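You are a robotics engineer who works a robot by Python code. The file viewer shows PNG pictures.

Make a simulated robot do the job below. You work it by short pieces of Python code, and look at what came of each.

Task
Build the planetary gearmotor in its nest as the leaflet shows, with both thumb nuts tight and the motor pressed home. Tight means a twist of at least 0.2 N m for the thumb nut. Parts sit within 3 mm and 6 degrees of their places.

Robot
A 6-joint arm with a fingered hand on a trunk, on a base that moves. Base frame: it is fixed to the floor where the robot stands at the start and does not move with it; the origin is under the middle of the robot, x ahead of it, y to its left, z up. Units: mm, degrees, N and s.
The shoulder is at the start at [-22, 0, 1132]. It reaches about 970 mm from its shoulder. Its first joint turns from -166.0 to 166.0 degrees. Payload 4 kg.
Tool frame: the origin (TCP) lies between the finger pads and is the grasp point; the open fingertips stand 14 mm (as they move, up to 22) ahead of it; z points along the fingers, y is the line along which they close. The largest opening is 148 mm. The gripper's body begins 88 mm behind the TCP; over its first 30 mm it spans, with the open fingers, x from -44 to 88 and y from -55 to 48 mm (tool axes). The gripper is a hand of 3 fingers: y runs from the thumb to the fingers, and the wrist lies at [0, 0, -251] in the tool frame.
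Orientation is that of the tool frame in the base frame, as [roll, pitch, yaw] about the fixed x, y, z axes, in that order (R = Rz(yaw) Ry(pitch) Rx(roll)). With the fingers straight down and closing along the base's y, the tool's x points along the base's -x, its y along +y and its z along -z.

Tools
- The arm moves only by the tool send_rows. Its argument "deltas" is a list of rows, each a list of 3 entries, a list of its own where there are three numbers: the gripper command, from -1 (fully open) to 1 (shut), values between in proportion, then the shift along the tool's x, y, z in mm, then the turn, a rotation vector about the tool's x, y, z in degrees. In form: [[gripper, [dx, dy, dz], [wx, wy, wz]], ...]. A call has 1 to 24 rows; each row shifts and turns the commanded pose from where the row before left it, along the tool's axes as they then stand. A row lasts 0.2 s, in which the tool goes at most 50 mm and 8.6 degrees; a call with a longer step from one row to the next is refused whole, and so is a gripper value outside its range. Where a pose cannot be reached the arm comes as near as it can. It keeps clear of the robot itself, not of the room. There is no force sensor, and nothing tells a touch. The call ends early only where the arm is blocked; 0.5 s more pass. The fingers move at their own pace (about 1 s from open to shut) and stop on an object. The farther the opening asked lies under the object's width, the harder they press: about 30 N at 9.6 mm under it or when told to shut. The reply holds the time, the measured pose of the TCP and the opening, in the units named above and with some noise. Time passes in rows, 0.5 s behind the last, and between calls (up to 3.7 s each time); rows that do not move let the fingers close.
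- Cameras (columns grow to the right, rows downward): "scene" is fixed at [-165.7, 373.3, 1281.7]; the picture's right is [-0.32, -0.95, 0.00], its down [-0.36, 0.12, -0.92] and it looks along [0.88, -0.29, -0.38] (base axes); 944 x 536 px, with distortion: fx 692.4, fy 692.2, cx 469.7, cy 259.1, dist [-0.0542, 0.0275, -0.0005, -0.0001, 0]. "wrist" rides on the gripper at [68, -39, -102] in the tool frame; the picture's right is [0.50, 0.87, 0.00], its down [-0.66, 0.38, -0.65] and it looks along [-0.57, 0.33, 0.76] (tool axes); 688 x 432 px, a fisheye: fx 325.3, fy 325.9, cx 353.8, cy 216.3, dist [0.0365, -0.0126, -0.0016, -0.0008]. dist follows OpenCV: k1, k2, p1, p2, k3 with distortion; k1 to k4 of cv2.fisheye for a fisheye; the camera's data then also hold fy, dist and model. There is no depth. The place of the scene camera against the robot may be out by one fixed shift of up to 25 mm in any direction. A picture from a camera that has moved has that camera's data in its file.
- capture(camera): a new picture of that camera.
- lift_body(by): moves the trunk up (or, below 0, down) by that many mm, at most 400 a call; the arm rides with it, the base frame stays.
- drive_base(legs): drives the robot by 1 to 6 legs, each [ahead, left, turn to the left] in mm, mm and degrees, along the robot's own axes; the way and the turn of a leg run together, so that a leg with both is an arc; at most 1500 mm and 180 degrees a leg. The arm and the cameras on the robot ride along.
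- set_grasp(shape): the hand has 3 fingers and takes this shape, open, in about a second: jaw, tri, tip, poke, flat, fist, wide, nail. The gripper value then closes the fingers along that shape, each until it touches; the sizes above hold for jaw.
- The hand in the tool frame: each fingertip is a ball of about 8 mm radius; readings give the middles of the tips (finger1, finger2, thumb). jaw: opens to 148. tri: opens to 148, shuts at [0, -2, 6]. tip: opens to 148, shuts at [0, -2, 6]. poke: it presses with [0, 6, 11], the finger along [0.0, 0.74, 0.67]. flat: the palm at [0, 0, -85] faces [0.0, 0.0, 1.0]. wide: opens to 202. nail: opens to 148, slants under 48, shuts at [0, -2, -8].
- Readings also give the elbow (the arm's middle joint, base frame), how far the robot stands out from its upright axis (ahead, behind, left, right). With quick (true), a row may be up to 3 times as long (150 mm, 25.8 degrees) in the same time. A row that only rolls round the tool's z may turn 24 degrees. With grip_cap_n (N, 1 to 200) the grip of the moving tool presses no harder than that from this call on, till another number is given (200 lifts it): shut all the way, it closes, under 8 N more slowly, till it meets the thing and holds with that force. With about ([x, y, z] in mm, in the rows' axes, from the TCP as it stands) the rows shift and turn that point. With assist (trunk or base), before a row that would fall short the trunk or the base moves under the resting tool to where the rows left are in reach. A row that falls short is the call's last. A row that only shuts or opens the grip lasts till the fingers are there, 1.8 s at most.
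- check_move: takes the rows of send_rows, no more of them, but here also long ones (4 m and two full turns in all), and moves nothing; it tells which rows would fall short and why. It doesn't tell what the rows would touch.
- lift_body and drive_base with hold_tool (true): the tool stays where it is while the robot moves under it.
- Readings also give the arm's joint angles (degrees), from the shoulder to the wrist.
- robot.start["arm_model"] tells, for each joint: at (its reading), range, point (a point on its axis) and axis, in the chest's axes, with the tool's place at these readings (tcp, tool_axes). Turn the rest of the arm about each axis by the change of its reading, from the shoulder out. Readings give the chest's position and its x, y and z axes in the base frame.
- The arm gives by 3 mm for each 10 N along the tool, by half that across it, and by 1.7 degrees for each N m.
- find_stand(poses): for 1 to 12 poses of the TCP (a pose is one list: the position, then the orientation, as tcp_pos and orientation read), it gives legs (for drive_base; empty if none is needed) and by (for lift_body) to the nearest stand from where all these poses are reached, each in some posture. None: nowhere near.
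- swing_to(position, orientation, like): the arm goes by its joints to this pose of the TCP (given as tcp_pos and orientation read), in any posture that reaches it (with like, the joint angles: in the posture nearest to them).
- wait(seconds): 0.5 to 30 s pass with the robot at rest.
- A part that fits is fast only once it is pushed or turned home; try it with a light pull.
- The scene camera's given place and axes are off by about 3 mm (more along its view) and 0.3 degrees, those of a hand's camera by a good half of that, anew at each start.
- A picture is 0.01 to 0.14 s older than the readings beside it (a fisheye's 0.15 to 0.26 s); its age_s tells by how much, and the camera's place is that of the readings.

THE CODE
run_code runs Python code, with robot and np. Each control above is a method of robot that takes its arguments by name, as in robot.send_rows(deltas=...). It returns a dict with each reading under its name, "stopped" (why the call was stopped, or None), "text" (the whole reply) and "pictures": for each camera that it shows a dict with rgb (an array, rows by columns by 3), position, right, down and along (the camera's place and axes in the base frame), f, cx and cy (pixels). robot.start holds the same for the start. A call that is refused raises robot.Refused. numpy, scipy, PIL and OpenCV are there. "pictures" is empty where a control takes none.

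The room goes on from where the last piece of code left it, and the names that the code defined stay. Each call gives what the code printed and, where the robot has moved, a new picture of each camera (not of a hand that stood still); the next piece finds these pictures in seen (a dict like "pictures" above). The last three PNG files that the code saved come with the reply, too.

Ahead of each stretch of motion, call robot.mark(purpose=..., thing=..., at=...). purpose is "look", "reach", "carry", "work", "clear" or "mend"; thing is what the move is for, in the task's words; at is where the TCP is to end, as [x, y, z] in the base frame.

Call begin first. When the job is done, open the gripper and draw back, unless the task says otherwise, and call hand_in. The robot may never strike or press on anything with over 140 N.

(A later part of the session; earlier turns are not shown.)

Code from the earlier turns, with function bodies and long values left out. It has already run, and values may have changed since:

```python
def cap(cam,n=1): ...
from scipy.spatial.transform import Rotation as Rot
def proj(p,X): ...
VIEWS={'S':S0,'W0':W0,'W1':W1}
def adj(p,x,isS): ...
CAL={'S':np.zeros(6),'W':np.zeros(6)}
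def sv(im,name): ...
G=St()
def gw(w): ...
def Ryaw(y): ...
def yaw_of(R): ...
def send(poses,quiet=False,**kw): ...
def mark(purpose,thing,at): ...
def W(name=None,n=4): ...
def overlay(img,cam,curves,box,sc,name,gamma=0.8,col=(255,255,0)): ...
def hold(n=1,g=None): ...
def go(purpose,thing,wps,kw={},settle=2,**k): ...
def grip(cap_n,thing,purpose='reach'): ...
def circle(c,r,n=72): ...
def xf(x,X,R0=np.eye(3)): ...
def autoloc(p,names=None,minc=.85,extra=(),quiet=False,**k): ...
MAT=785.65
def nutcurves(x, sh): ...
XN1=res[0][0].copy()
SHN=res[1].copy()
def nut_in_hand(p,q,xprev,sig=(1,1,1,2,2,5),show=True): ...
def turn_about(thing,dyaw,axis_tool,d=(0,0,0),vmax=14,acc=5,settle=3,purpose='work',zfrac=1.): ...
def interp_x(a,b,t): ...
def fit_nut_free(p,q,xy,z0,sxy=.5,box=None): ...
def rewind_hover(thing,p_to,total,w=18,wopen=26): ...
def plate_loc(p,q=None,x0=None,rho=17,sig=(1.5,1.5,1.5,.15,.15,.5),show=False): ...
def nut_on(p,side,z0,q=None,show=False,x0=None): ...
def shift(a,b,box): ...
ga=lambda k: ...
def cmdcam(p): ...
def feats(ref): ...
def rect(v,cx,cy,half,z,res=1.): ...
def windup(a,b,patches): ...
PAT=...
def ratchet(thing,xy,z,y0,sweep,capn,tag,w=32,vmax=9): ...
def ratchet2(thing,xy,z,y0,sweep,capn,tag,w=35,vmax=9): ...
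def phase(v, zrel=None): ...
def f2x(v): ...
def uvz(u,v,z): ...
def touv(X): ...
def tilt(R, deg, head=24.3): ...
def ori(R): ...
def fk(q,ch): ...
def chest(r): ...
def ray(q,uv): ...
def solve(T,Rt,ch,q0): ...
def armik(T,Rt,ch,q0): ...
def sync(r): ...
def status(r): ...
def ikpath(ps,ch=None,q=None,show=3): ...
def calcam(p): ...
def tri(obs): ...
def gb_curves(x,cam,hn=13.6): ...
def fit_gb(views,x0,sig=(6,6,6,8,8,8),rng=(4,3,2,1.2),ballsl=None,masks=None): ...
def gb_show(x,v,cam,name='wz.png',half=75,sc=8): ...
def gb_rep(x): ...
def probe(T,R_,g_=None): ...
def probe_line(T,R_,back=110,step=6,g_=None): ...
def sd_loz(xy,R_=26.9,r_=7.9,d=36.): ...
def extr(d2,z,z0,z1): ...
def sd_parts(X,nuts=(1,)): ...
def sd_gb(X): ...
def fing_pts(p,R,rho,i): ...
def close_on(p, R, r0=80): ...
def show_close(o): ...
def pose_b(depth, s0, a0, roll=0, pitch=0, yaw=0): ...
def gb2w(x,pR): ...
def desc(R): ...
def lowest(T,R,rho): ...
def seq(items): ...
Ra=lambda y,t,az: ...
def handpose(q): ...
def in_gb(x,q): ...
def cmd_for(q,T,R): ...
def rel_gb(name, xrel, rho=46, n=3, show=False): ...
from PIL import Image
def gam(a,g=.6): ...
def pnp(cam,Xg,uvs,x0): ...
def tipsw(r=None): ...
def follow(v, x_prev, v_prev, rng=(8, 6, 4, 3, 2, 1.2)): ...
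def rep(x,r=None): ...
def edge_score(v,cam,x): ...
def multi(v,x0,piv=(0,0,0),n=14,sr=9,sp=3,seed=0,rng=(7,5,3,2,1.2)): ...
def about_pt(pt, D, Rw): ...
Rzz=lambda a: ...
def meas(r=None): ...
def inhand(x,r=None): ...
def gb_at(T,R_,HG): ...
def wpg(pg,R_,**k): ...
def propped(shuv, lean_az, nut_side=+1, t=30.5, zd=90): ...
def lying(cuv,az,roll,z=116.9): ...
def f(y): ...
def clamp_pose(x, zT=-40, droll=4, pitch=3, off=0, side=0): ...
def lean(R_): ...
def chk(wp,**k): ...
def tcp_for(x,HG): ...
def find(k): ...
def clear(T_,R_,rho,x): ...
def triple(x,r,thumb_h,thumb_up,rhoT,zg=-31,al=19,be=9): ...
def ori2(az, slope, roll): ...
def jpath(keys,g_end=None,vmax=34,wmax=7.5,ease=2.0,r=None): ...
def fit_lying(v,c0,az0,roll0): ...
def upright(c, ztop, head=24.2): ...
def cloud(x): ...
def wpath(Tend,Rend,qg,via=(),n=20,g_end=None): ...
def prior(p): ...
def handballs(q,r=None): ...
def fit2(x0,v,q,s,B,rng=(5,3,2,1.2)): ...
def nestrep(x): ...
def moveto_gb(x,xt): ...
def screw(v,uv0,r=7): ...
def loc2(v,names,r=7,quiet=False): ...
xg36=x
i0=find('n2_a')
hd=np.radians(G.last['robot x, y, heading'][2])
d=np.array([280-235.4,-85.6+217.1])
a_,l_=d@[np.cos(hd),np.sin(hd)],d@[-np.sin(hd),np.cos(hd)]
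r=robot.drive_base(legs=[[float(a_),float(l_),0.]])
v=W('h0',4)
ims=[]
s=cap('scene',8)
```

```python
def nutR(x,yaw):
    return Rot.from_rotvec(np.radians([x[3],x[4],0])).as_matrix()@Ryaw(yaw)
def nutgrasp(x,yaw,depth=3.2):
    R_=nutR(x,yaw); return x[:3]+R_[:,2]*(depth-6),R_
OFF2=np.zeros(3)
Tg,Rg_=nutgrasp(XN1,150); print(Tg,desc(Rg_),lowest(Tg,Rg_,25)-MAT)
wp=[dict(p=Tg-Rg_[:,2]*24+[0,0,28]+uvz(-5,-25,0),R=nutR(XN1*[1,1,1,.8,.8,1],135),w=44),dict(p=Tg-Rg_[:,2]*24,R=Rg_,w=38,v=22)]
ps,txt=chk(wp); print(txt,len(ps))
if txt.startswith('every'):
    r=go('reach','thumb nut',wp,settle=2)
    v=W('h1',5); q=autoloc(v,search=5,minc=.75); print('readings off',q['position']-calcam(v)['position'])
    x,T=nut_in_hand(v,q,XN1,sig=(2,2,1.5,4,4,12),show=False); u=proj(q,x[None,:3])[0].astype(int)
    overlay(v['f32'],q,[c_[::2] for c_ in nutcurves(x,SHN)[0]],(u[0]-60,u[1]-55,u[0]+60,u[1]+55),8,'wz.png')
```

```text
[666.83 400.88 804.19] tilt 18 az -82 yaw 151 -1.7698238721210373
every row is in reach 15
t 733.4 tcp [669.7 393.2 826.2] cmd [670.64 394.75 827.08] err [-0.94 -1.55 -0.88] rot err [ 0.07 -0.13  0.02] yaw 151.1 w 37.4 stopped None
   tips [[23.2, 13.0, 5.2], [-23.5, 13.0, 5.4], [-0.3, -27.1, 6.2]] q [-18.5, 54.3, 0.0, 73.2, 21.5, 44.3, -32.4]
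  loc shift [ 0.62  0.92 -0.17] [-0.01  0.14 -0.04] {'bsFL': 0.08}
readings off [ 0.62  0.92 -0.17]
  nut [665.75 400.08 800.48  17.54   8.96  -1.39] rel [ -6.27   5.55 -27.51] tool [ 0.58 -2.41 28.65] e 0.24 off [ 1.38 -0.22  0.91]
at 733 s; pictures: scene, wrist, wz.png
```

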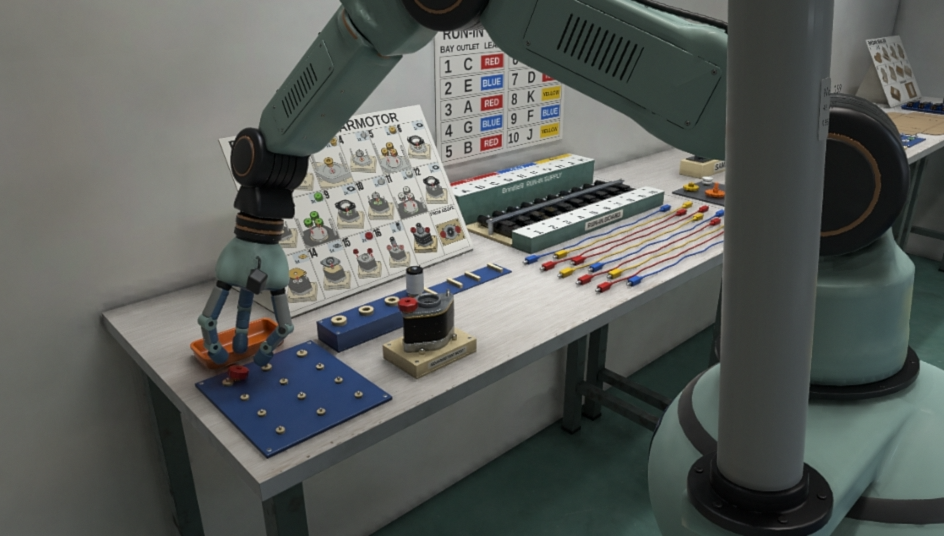

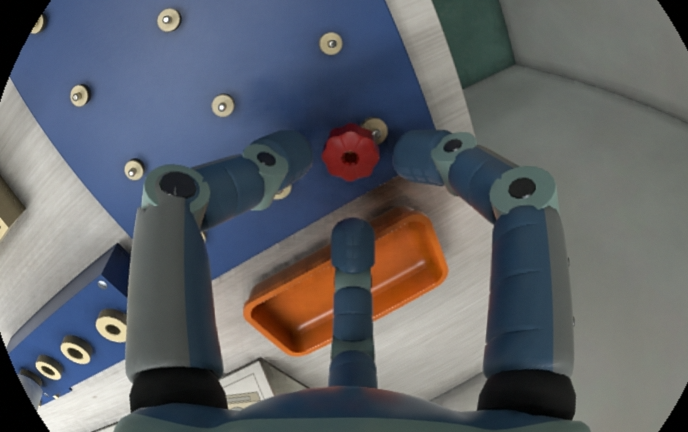

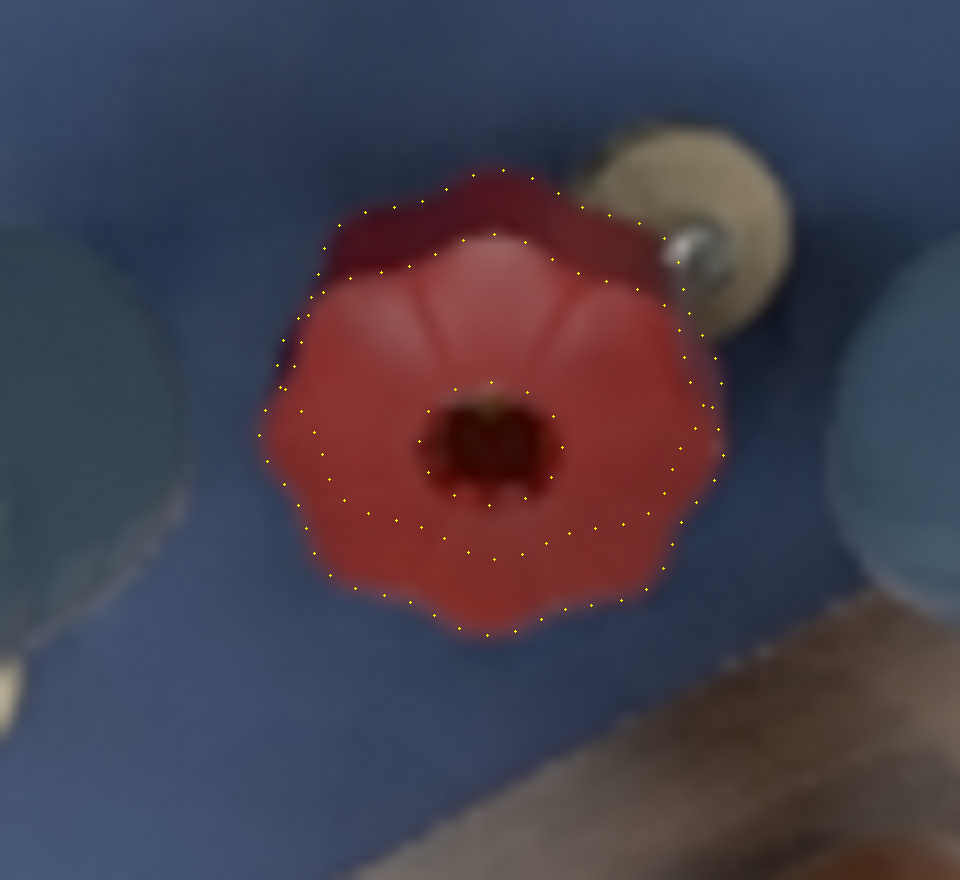

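```python
xn=(x+XN1)/2; xn[:3]=x[:3]+(q['position']-x[:3])*(.5/(q['position'][2]-x[2])); xn[5]=x[5]; print(xn.round(2))
Tg,Rg_=nutgrasp(xn,150,2.9); off=T-G.p
r=go('reach','thumb nut',[dict(p=Tg-off,R=Rg_,w=34,v=9)],settle=2,acc=5)
v=W('h2',4); q=autoloc(v,search=5,minc=.75); x2,T=nut_in_hand(v,q,xn,sig=(2,2,1,3,3,8))
```

```text
[665.55 399.96 800.98  16.2    9.09  -1.39]
t 734.7 tcp [665.  397.3 805. ] cmd [664.65 399.32 803.  ] err [ 0.35 -2.02  2.  ] rot err [-0.17 -0.02  0.07] yaw 151.4 w 34.9 stopped None
   tips [[22.5, 13.1, 5.5], [-22.3, 12.2, 5.9], [0.0, -25.3, 5.8]] q [-18.7, 56.3, 0.0, 73.6, 24.0, 41.5, -34.8]
  loc shift [-0.11  0.08 -0.19] [0.02 0.01 0.02] {'bsFL': 0.02}
  nut [665.63 400.32 801.14  17.13   8.98  -1.04] rel [-0.62  2.75 -5.23] tool [0.36 1.15 5.82] e 0.24 off [ 1.61 -1.75  3.37]
at 735 s; pictures: scene, wrist, wz.png
```

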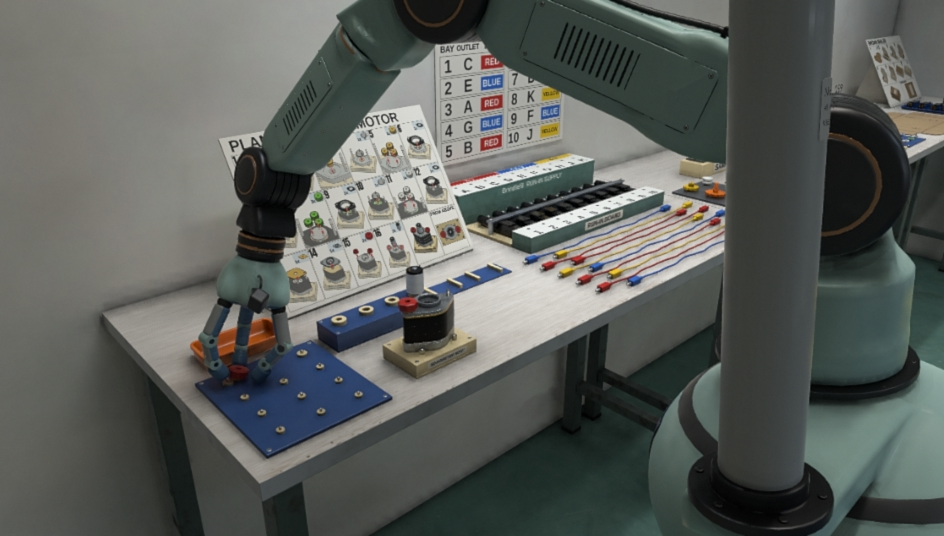

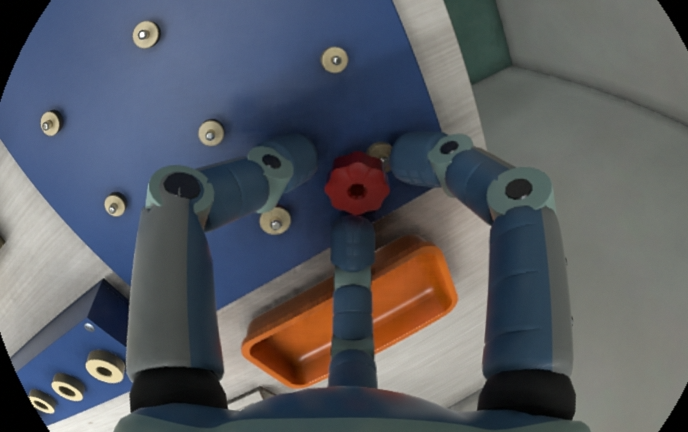

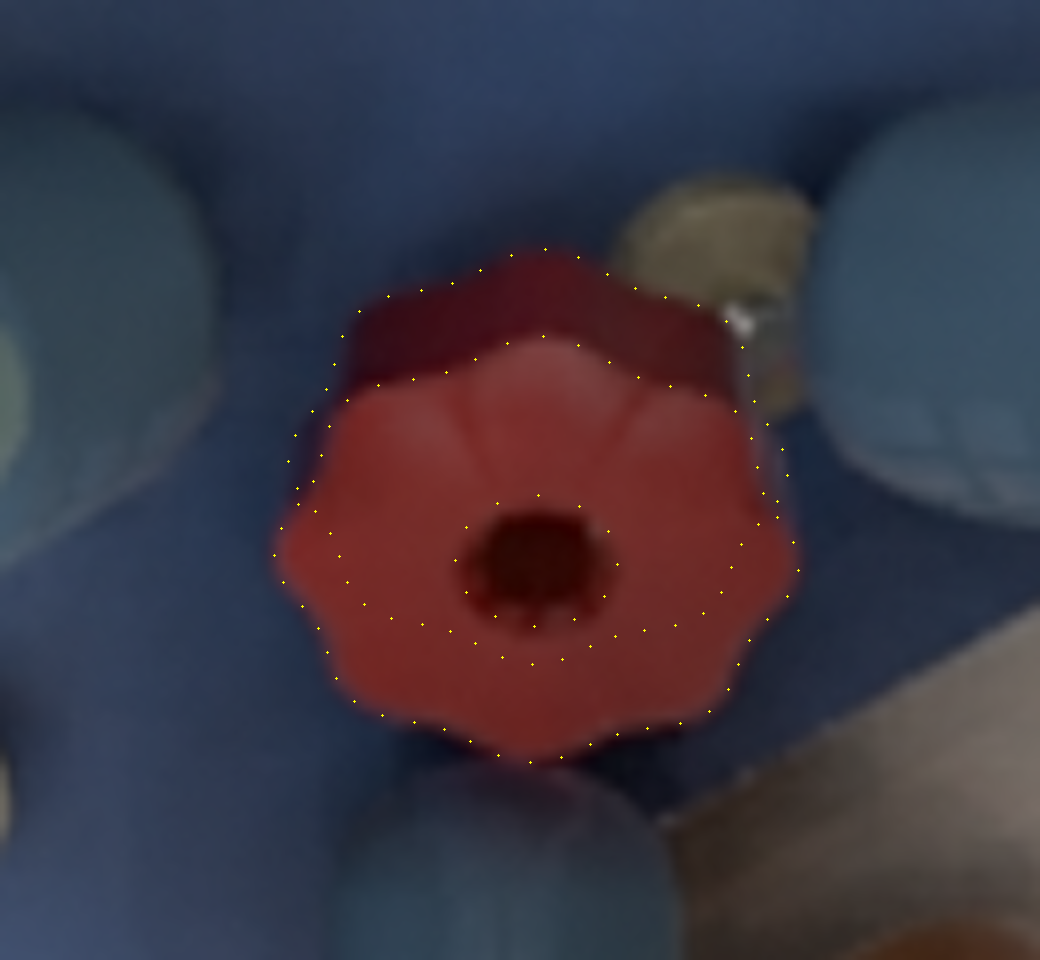

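```python
r=go('reach','thumb nut',[dict(p=G.p+G.R@[.3,1.2,2.8],v=4)],settle=1)
v=W('h3',3); q=autoloc(v,search=5,minc=.75,quiet=True); x2,T=nut_in_hand(v,q,x2,sig=(2,2,1,3,3,8),show=False)
rel=G.R.T@(x2[:3]-T)
if rel[2]<4.3:
    r=grip(7,'thumb nut'); r=send(hold(2))
    v=W('h4',3); q=autoloc(v,search=5,minc=.75,quiet=True); x3,T=nut_in_hand(v,q,x2,sig=(2,2,1.5,5,5,10))
```

```text
t 735.5 tcp [665.2 398.3 804.6] cmd [664.57 401.24 800.63] err [ 0.63 -2.94  3.97] rot err [-0.37  0.2   0.06] yaw 151.4 w 35.5 stopped None
   tips [[22.5, 13.1, 5.5], [-21.3, 12.4, 5.9], [0.3, -25.2, 5.4]] q [-18.8, 56.6, 0.0, 72.9, 23.5, 41.9, -34.3]
  nut [665.84 400.18 801.13  16.94   9.28  -1.23] rel [-0.74  1.88 -4.37] tool [0.29 0.5  4.78] e 0.27 off [ 2.01 -2.94  4.87]
at 736 s; pictures: scene, wrist
```

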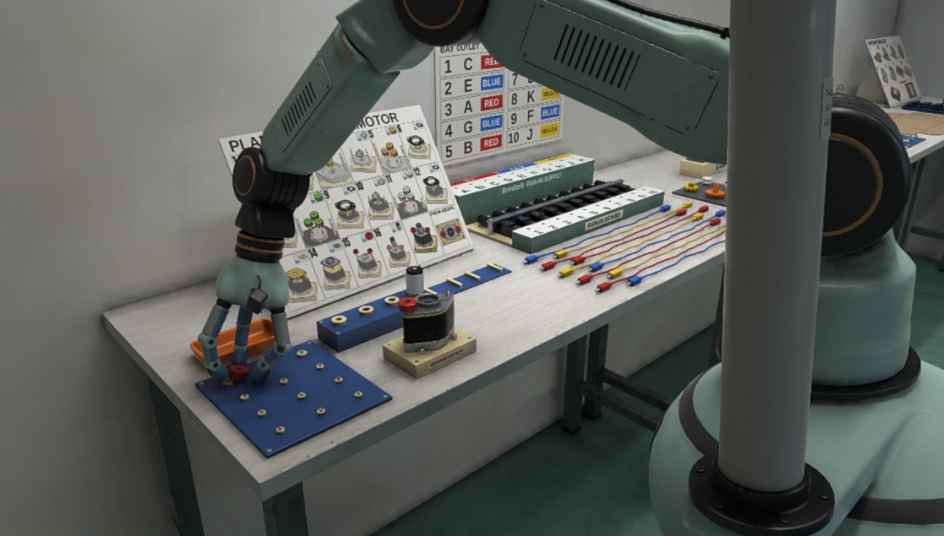

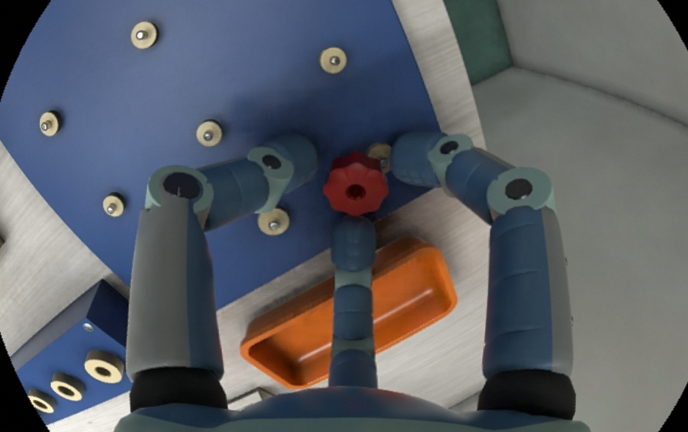

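```python
mark('reach','thumb nut',G.p)
p=G.p-G.R@[0,.4,1.3]
r=send([(p,G.R,G.g),(p,G.R,1.0),(p,G.R,1.0),(p,G.R,1.0)],grip_cap_n=7)
v=W('h4',3); q=autoloc(v,search=5,minc=.75,quiet=True); x3,T=nut_in_hand(v,q,x2,sig=(2,2,1.5,5,5,10))
```

```text
t 736.8 tcp [663.4 398.8 803.3] cmd [664.57 400.55 801.79] err [-1.17 -1.75  1.51] rot err [-0.17 -0.02  0.07] yaw 151.4 w 25.0 stopped None
   tips [[15.9, 9.1, 5.0], [-16.7, 10.2, 4.6], [-0.3, -17.6, 4.8]] q [-18.8, 56.6, 0.0, 73.4, 24.0, 41.4, -34.8]
  nut [665.38 399.65 801.3   17.22   8.7   -0.53] rel [-0.61  1.12 -3.55] tool [0.06 0.05 3.77] e 0.28 off [ 1.42 -2.01  3.06]
at 737 s; pictures: scene, wrist, wz.png
```

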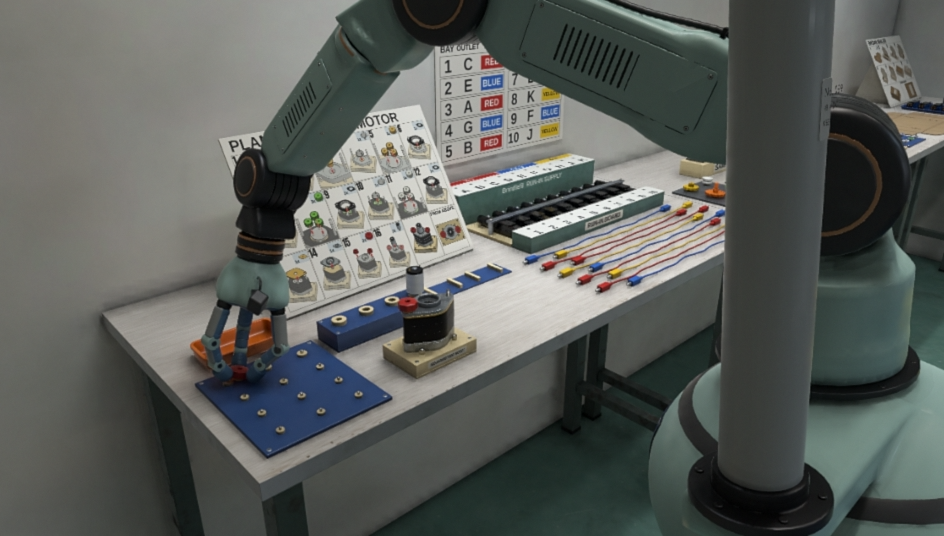

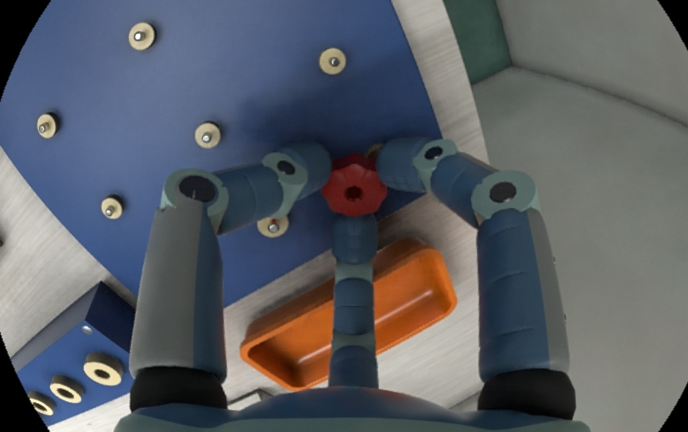

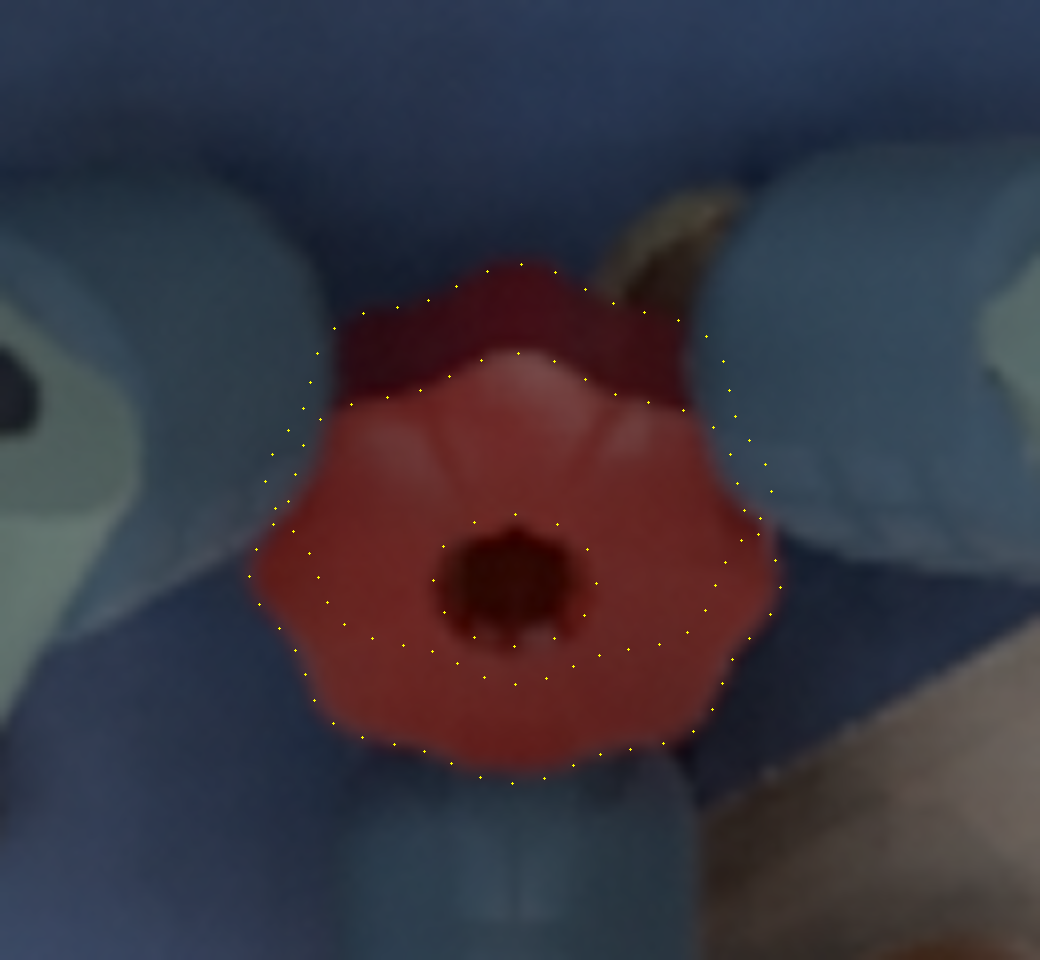

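```python
def nut_tool(x,q):
    T_,R_=handpose(q); return R_.T@(x[:3]-T_),R_.T@nutcurves(x,SHN)[1]
def nut_world(H,q):
    T_,R_=handpose(q); Rn=R_@H[1]; z=Rn[:,2]; rv=np.cross([0,0,1],z); rv=rv/ (np.linalg.norm(rv)+1e-12)*np.arccos(np.clip(z[2],-1,1)); M=Rot.from_rotvec(rv).as_matrix().T@Rn
    return np.r_[T_+R_@H[0],np.degrees(rv[:2]),np.degrees(np.arctan2(M[1,0],M[0,0]))]
HN=nut_tool(x3,q)
STUD=xf(xg36,[[0,-36,9.5]])[0]; print(STUD)
r=go('carry','thumb nut',[dict(p=G.p-G.R[:,2]*16,v=8)],settle=0,vend=8,kw=dict(quiet=True))
t=np.array(r['fingertips']); print(r['width'])
if r['width']>20:
    off=np.array([1.4,-.5,1.2])
    wp=[dict(p=[668,360,880],R=Ra(168,10,-82),v=36),dict(p=[670,220,912],yaw=195),dict(p=STUD+[0,0,22.5]-off+[0,22,9],yaw=212,v=34),dict(p=STUD+[0,0,22.5]-off,yaw=214,v=12)]
    r=go('carry','thumb nut',wp,settle=2,blend=25)
    v=W('h5',5); q=autoloc(v,search=4,minc=.75); x4,T=nut_in_hand(v,q,nut_world(HN,q),sig=(1.5,1.5,1.5,4,4,8)); HN=nut_tool(x4,q)
    xp,e,n=plate_loc(v,q,x0=xg36,show=True); print(xp.round(2),e,n)
```

```text
[672.56 109.37 872.05]
24.7
t 741.1 tcp [671.5 109.2 892.4] cmd [671.16 109.87 893.35] err [ 0.34 -0.67 -0.95] rot err [ 0.11 -0.17 -0.2 ] yaw 214.0 w 25.0 stopped None
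   tips [[16.5, 9.5, 5.1], [-16.8, 10.2, 5.5], [0.1, -19.4, 5.2]] q [-1.5, 28.0, 0.0, 113.1, -0.3, 31.7, -97.4]
  loc shift [-0.14 -1.11  0.97] [-0.09  0.04  0.08] {'nsFR': 0.28, 'nsBR': 0.02, 'bsFL': 0.57, 'matFL': 0.38}
  nut [672.56 110.21 888.36   0.57   0.27  62.83] rel [ 0.74  0.7  -5.3 ] tool [-1.    0.16  5.3 ] e 0.35 off [ 0.66 -0.35  0.31]
[658.13 143.52 861.5   -0.53   0.21  24.43] 0.25 72
at 741 s; pictures: scene, wrist, wz.png, w2.png
```

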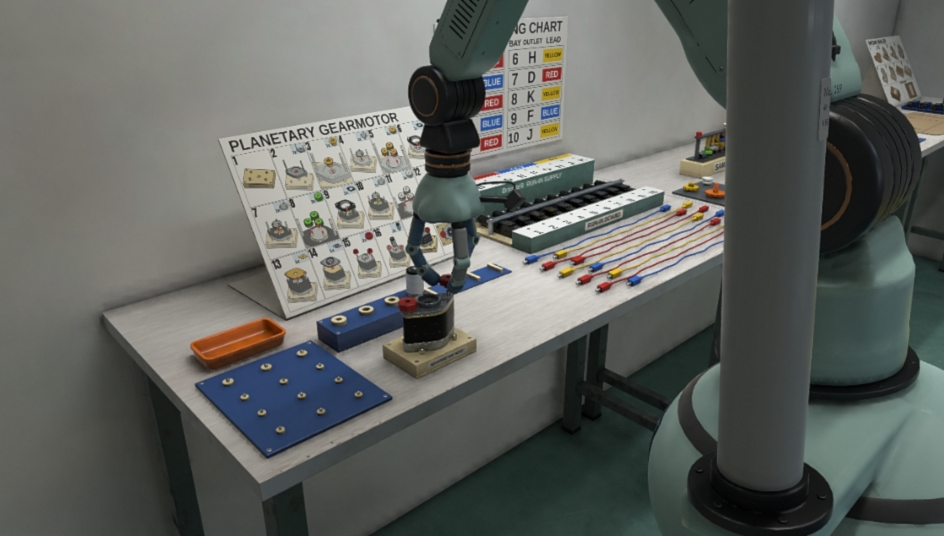

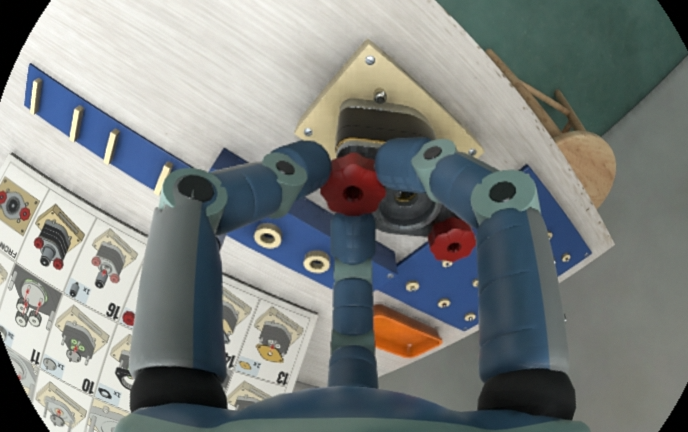

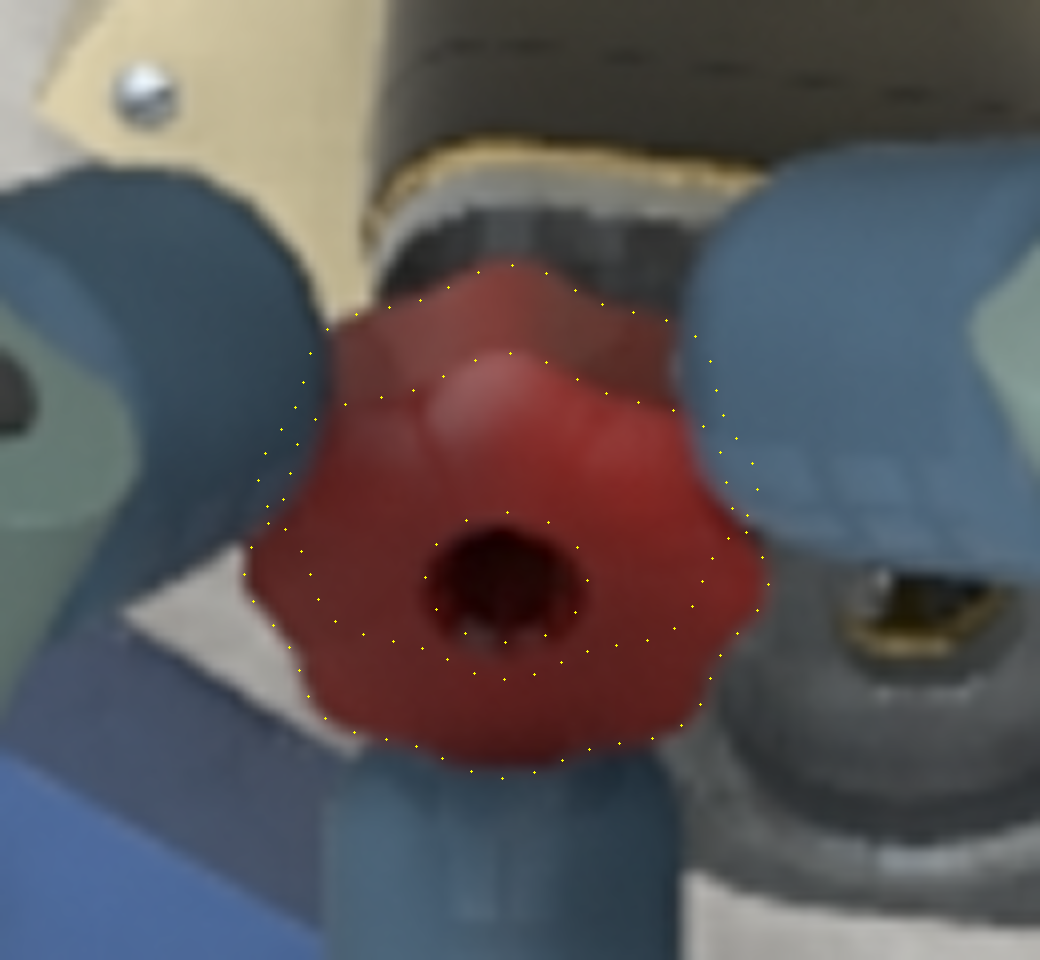

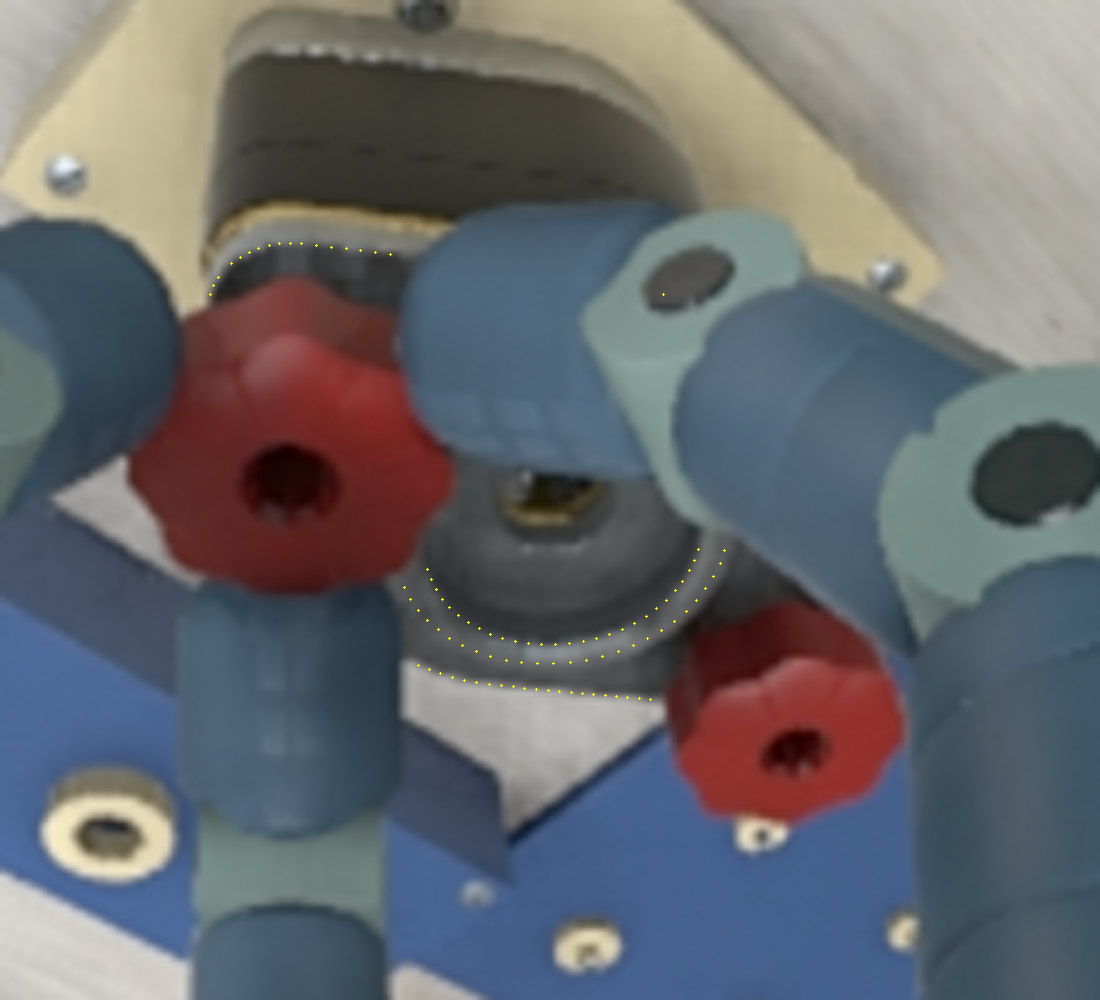

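```python
OFF2=np.array([.76,.2,.33]); q37=loc2(VIEWS['g37'],['nsFL','nsBL','nsBR'],r=6); OFF2=np.zeros(3)
u=proj(q37,STUD[None])[0]; print(u)
ui=u.astype(int)
overlay(VIEWS['g37']['f32'],q37,[circle(STUD,3,24),circle(STUD-[0,0,9.5],3.5,24),circle(STUD-[0,0,5],3,24)],(ui[0]-25,ui[1]-28,ui[0]+25,ui[1]+17),20,'a.png',col=(255,0,0))
q2=loc2(v,['nsFR','nsBR','nsFL'],r=5); print(handpose(q2)[0],handpose(q)[0])
B=handballs(q2); xx,e=fit_gb([(v['f32'],q2)],xg36,sig=(1.5,1.5,.2,.2,.2,1),rng=(3,2,1.2),ballsl=[B+[(x4[:3]-[0,0,4],15),(xf(xg36,[[0,36,9]])[0],11)]]); print(xx.round(2),e,xf(xx,[[0,-36,9.5]]))
```

```text
shift vs readings [ 0.74  0.63 -4.96] [ 0.05 -0.01  0.01] [0.22 0.13 0.15]
[396.29 202.06]
shift vs readings [-1.87 -0.82  2.47] [ 0.12  0.21 -1.39] [1.68 0.81 1.77]
[669.76 109.54 894.87] [671.82 109.51 893.66]
[656.26 142.18 862.47  -0.98  -0.05  25.94] 0.3358313965024583 [[671.96 109.97 872.57]]
at 741 s; pictures: a.png
```

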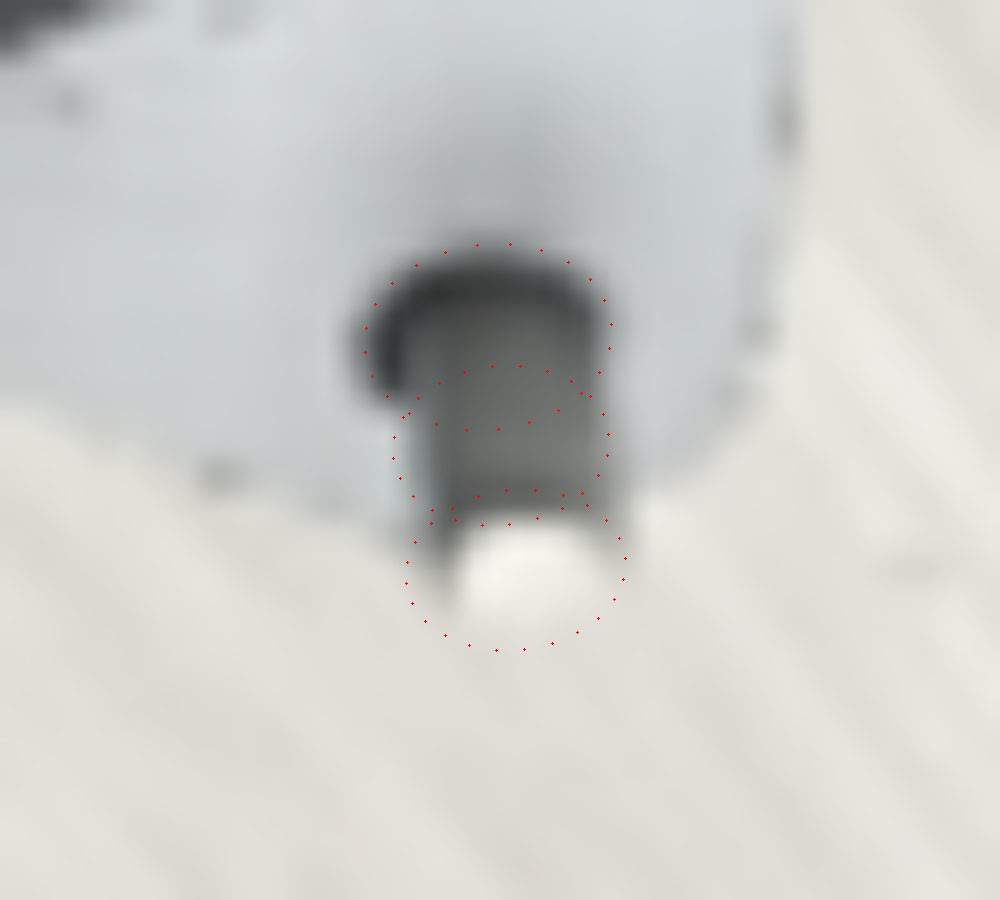

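```python
r=go('carry','thumb nut',[dict(p=G.p+[.9,0,-2],v=3),dict(p=G.p+[.9,0,-8.6],v=2.5)],settle=2,acc=2,blend=1)
v=W('h6',5); q=autoloc(v,search=4,minc=.75); x5,T=nut_in_hand(v,q,nut_world(HN,q),sig=(1.5,1.5,1.5,4,4,8)); print(T,STUD)
s=cap('scene',6); Image.fromarray(gam(s['f32'],.7)[265:365,385:485]).resize((900,900),Image.BICUBIC).save('b.png')
```

```text
t 742.5 tcp [671.8 108.  884.9] cmd [672.06 109.87 884.75] err [-0.26 -1.87  0.15] rot err [ 0.11 -0.17 -0.3 ] yaw 214.0 w 25.0 stopped None
   tips [[16.5, 9.5, 5.1], [-16.8, 10.2, 5.5], [0.1, -19.4, 5.2]] q [-1.6, 29.1, 0.0, 112.9, -0.3, 30.8, -97.4]
  loc shift [-0.31 -0.61  0.05] [ 0.01 -0.07  0.07] {'nsFR': 0.17, 'bsFL': 0.19, 'matFL': 0.22}
  nut [673.3  110.36 880.66   0.53   0.83  62.76] rel [ 0.57  0.52 -4.96] tool [-0.76  0.12  4.96] e 0.35 off [ 0.67 -0.03  0.87]
[672.73 109.83 885.62] [672.56 109.37 872.05]
at 743 s; pictures: scene, wrist, wz.png, b.png
```

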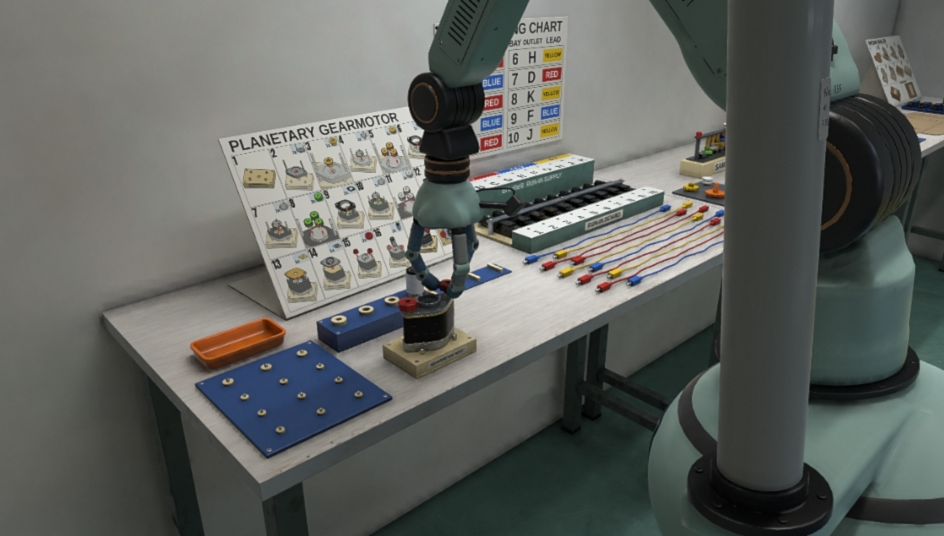

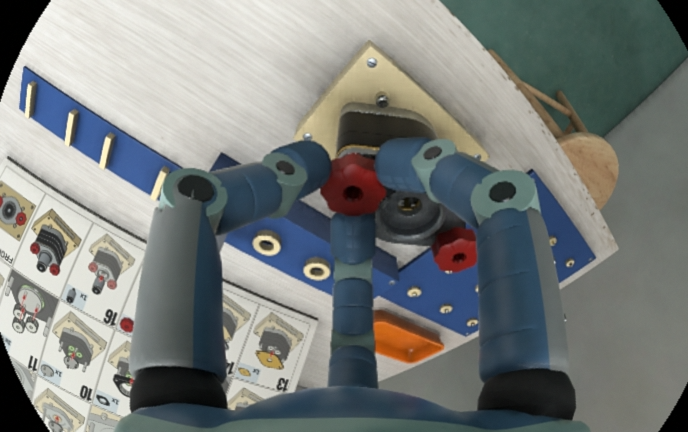

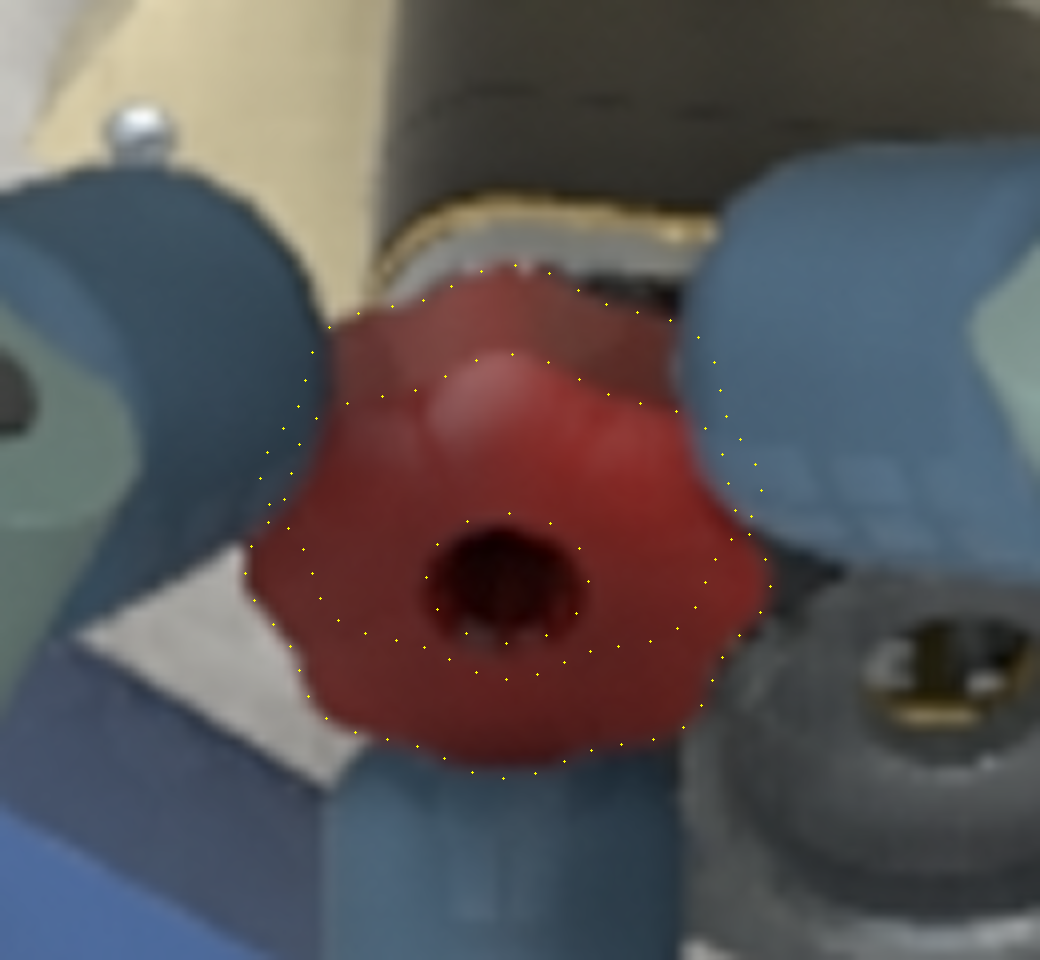

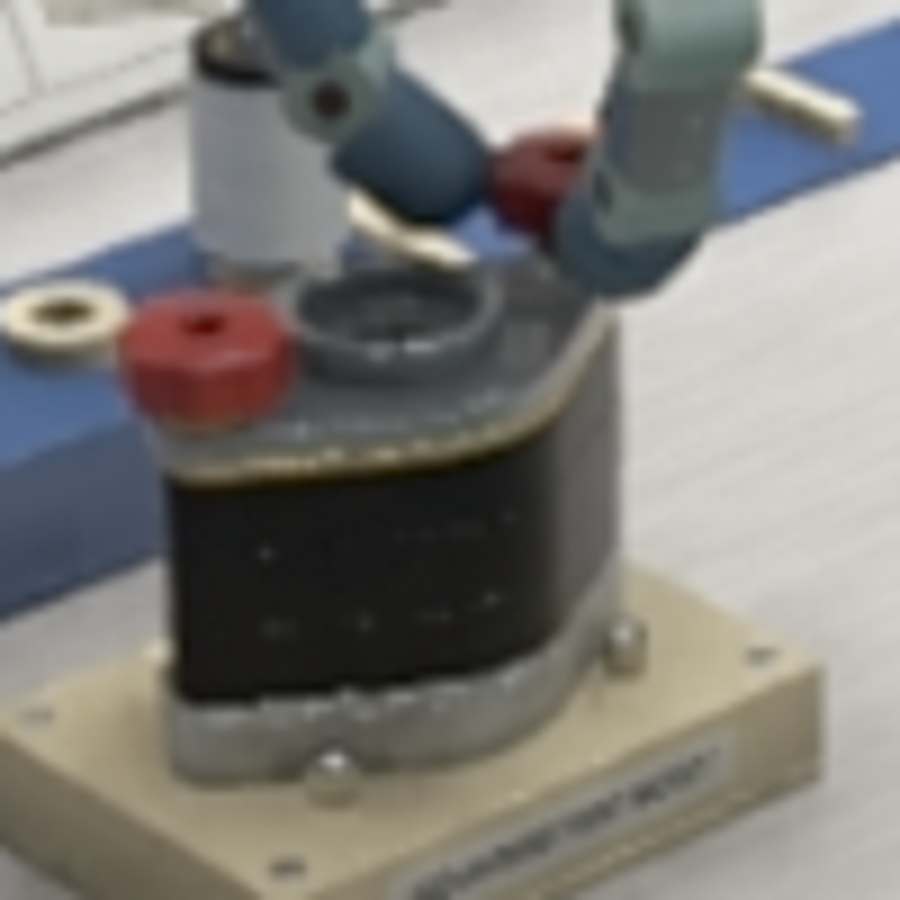

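```python
r=turn_about('thumb nut',-26,(0,-.3),d=(0,0,-2.6),vmax=9,acc=4,settle=1,zfrac=.5)
v=W('h7',3); q=autoloc(v,search=4,minc=.75); x6,T=nut_in_hand(v,q,nut_world(HN,q),sig=(1.5,1.5,1.5,4,4,8),show=False)
mark('work','thumb nut',G.p+[0,0,17]); r=send(hold(1,gw(33)),grip_cap_n=200)
v=W('h8',3); q=autoloc(v,search=4,minc=.75,quiet=True); x7=fit_nut_free(v,q,STUD[:2],880.3); print(T)
```

```text
t 744.2 tcp [672.3 107.6 881.4] cmd [672.19 109.91 882.15] err [ 0.11 -2.31 -0.75] rot err [ 0.03 -0.2   0.1 ] yaw 188.0 w 25.1 stopped None
   tips [[17.2, 8.1, 4.9], [-16.4, 9.5, 4.6], [0.5, -17.8, 4.3]] q [-1.6, 29.3, 0.0, 113.0, -0.6, 30.4, -71.5]
  loc shift [ 0.46  0.03 -0.11] [-0.12 -0.03  0.02] {'nsFR': 0.1, 'nsFL': 0.22, 'bsFL': 0.16, 'bsFR': 0.11, 'matFR': 0.19, 'matFL': 0.26}
  nut [674.29 110.43 877.63  -0.48   0.73  39.26] rel [ 1.44  1.02 -5.15] tool [-1.57  0.81  5.15] e 0.33 off [ 0.67 -0.5   0.63]
t 745.3 tcp [671.3 110.2 881.3] cmd [672.19 109.91 882.15] err [-0.89  0.29 -0.85] rot err [ 0.03 -0.2   0.2 ] yaw 188.0 w 33.1 stopped None
   tips [[21.5, 11.7, 5.4], [-20.7, 11.9, 6.5], [0.1, -24.3, 5.3]] q [-1.6, 29.4, 0.0, 113.0, -0.5, 30.3, -71.6]
  nut [673.07 109.57 879.08  -0.24  -1.    17.5 ] 0.28
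[672.86 109.41 882.78]
at 745 s; pictures: scene, wrist, wz.png
```

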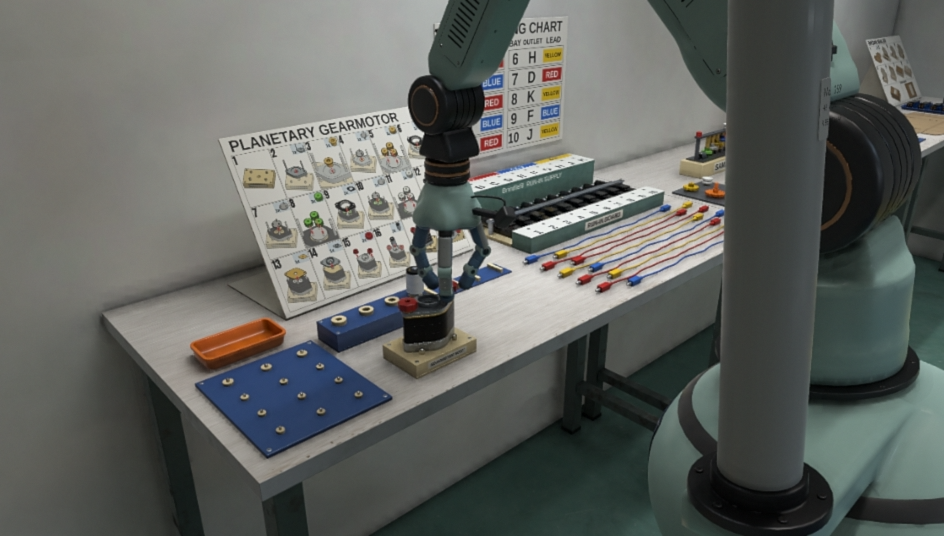

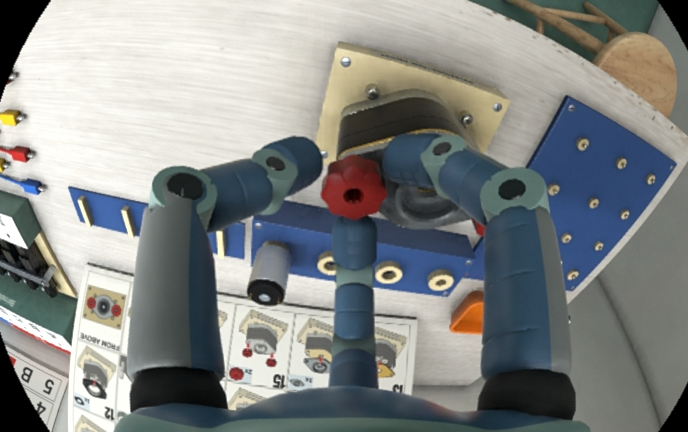

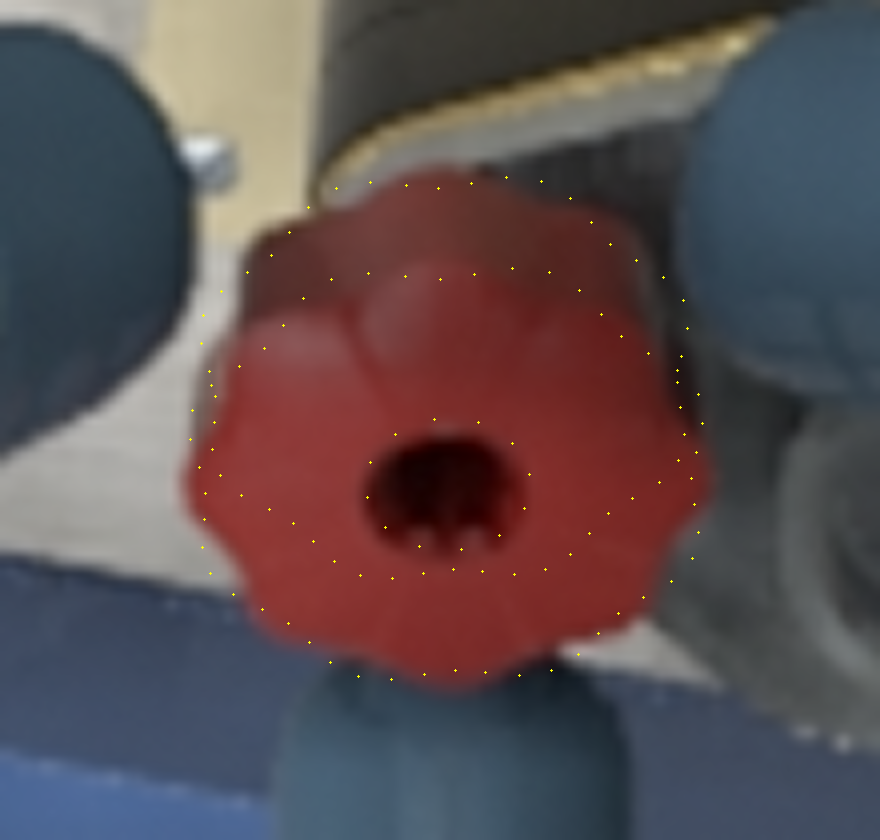

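```python
print(G.p, G.g, yaw_of(G.R) if hasattr(G,'R') else None)
```

```text
[672.19 109.91 882.15] 0.5540540540540541 188.0
at 745 s; pictures: none, as the robot has not moved
```

```python
print(PAT)
v=W('r0'); sv(v['rgb'] if 'rgb' in v else v,'w.png') if False else None
from PIL import Image
Image.fromarray(np.clip(v['f32'],0,255).astype(np.uint8)).resize((1376,864),Image.LANCZOS).save('w.png')
status(G.last)
```

```text
[(array([666.74, 198.22, 801.68]), 7.0), (array([705.96, 110.5 , 801.9 ]), 7.0), (array([610.12, 172.59, 801.73]), 7.0), (array([781.47, 103.93, 809.57]), 7.0), (array([567.47, 225.59, 785.76]), 7.0), (array([500.89, 373.32, 785.96]), 7.0), (array([611.5, 299.2, 789.5]), 9.0), (array([589.41, 257.32, 789.5 ]), 9.0), (array([558.65, 296.61, 789.5 ]), 9.0), (array([579.06, 337.09, 789.5 ]), 9.0), (array([675.41, 294.71, 789.5 ]), 9.0), (array([540.91, 368.26, 789.5 ]), 9.0), (array([ 771.96, -192.18,  786.  ]), 14.0), (array([ 817.09, -182.04,  786.  ]), 14.0), (array([ 775.38, -251.26,  786.  ]), 14.0)]
{'time': 745.3, 'stopped': None, 'tcp_pos': [671.3, 110.2, 881.3], 'orientation': [180.0, 0.2, -171.8], 'joint angles': [-1.6, 29.4, 0.0, 113.0, -0.5, 30.3, -71.6], 'robot x, y, heading': [277.7, -88.1, 24.6], 'trunk travel left (down, up)': [-282.0, 35.0], 'chest position': [229.3, -106.6, 1137.0], 'chest axes': [[0.9024, 0.4125, -0.1247], [-0.4158, 0.9095, 0.0], [0.1134, 0.0519, 0.9922]], 'stands out': [505.0, 273.0, 348.0, 260.0]}
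at 745 s; pictures: w.png
```

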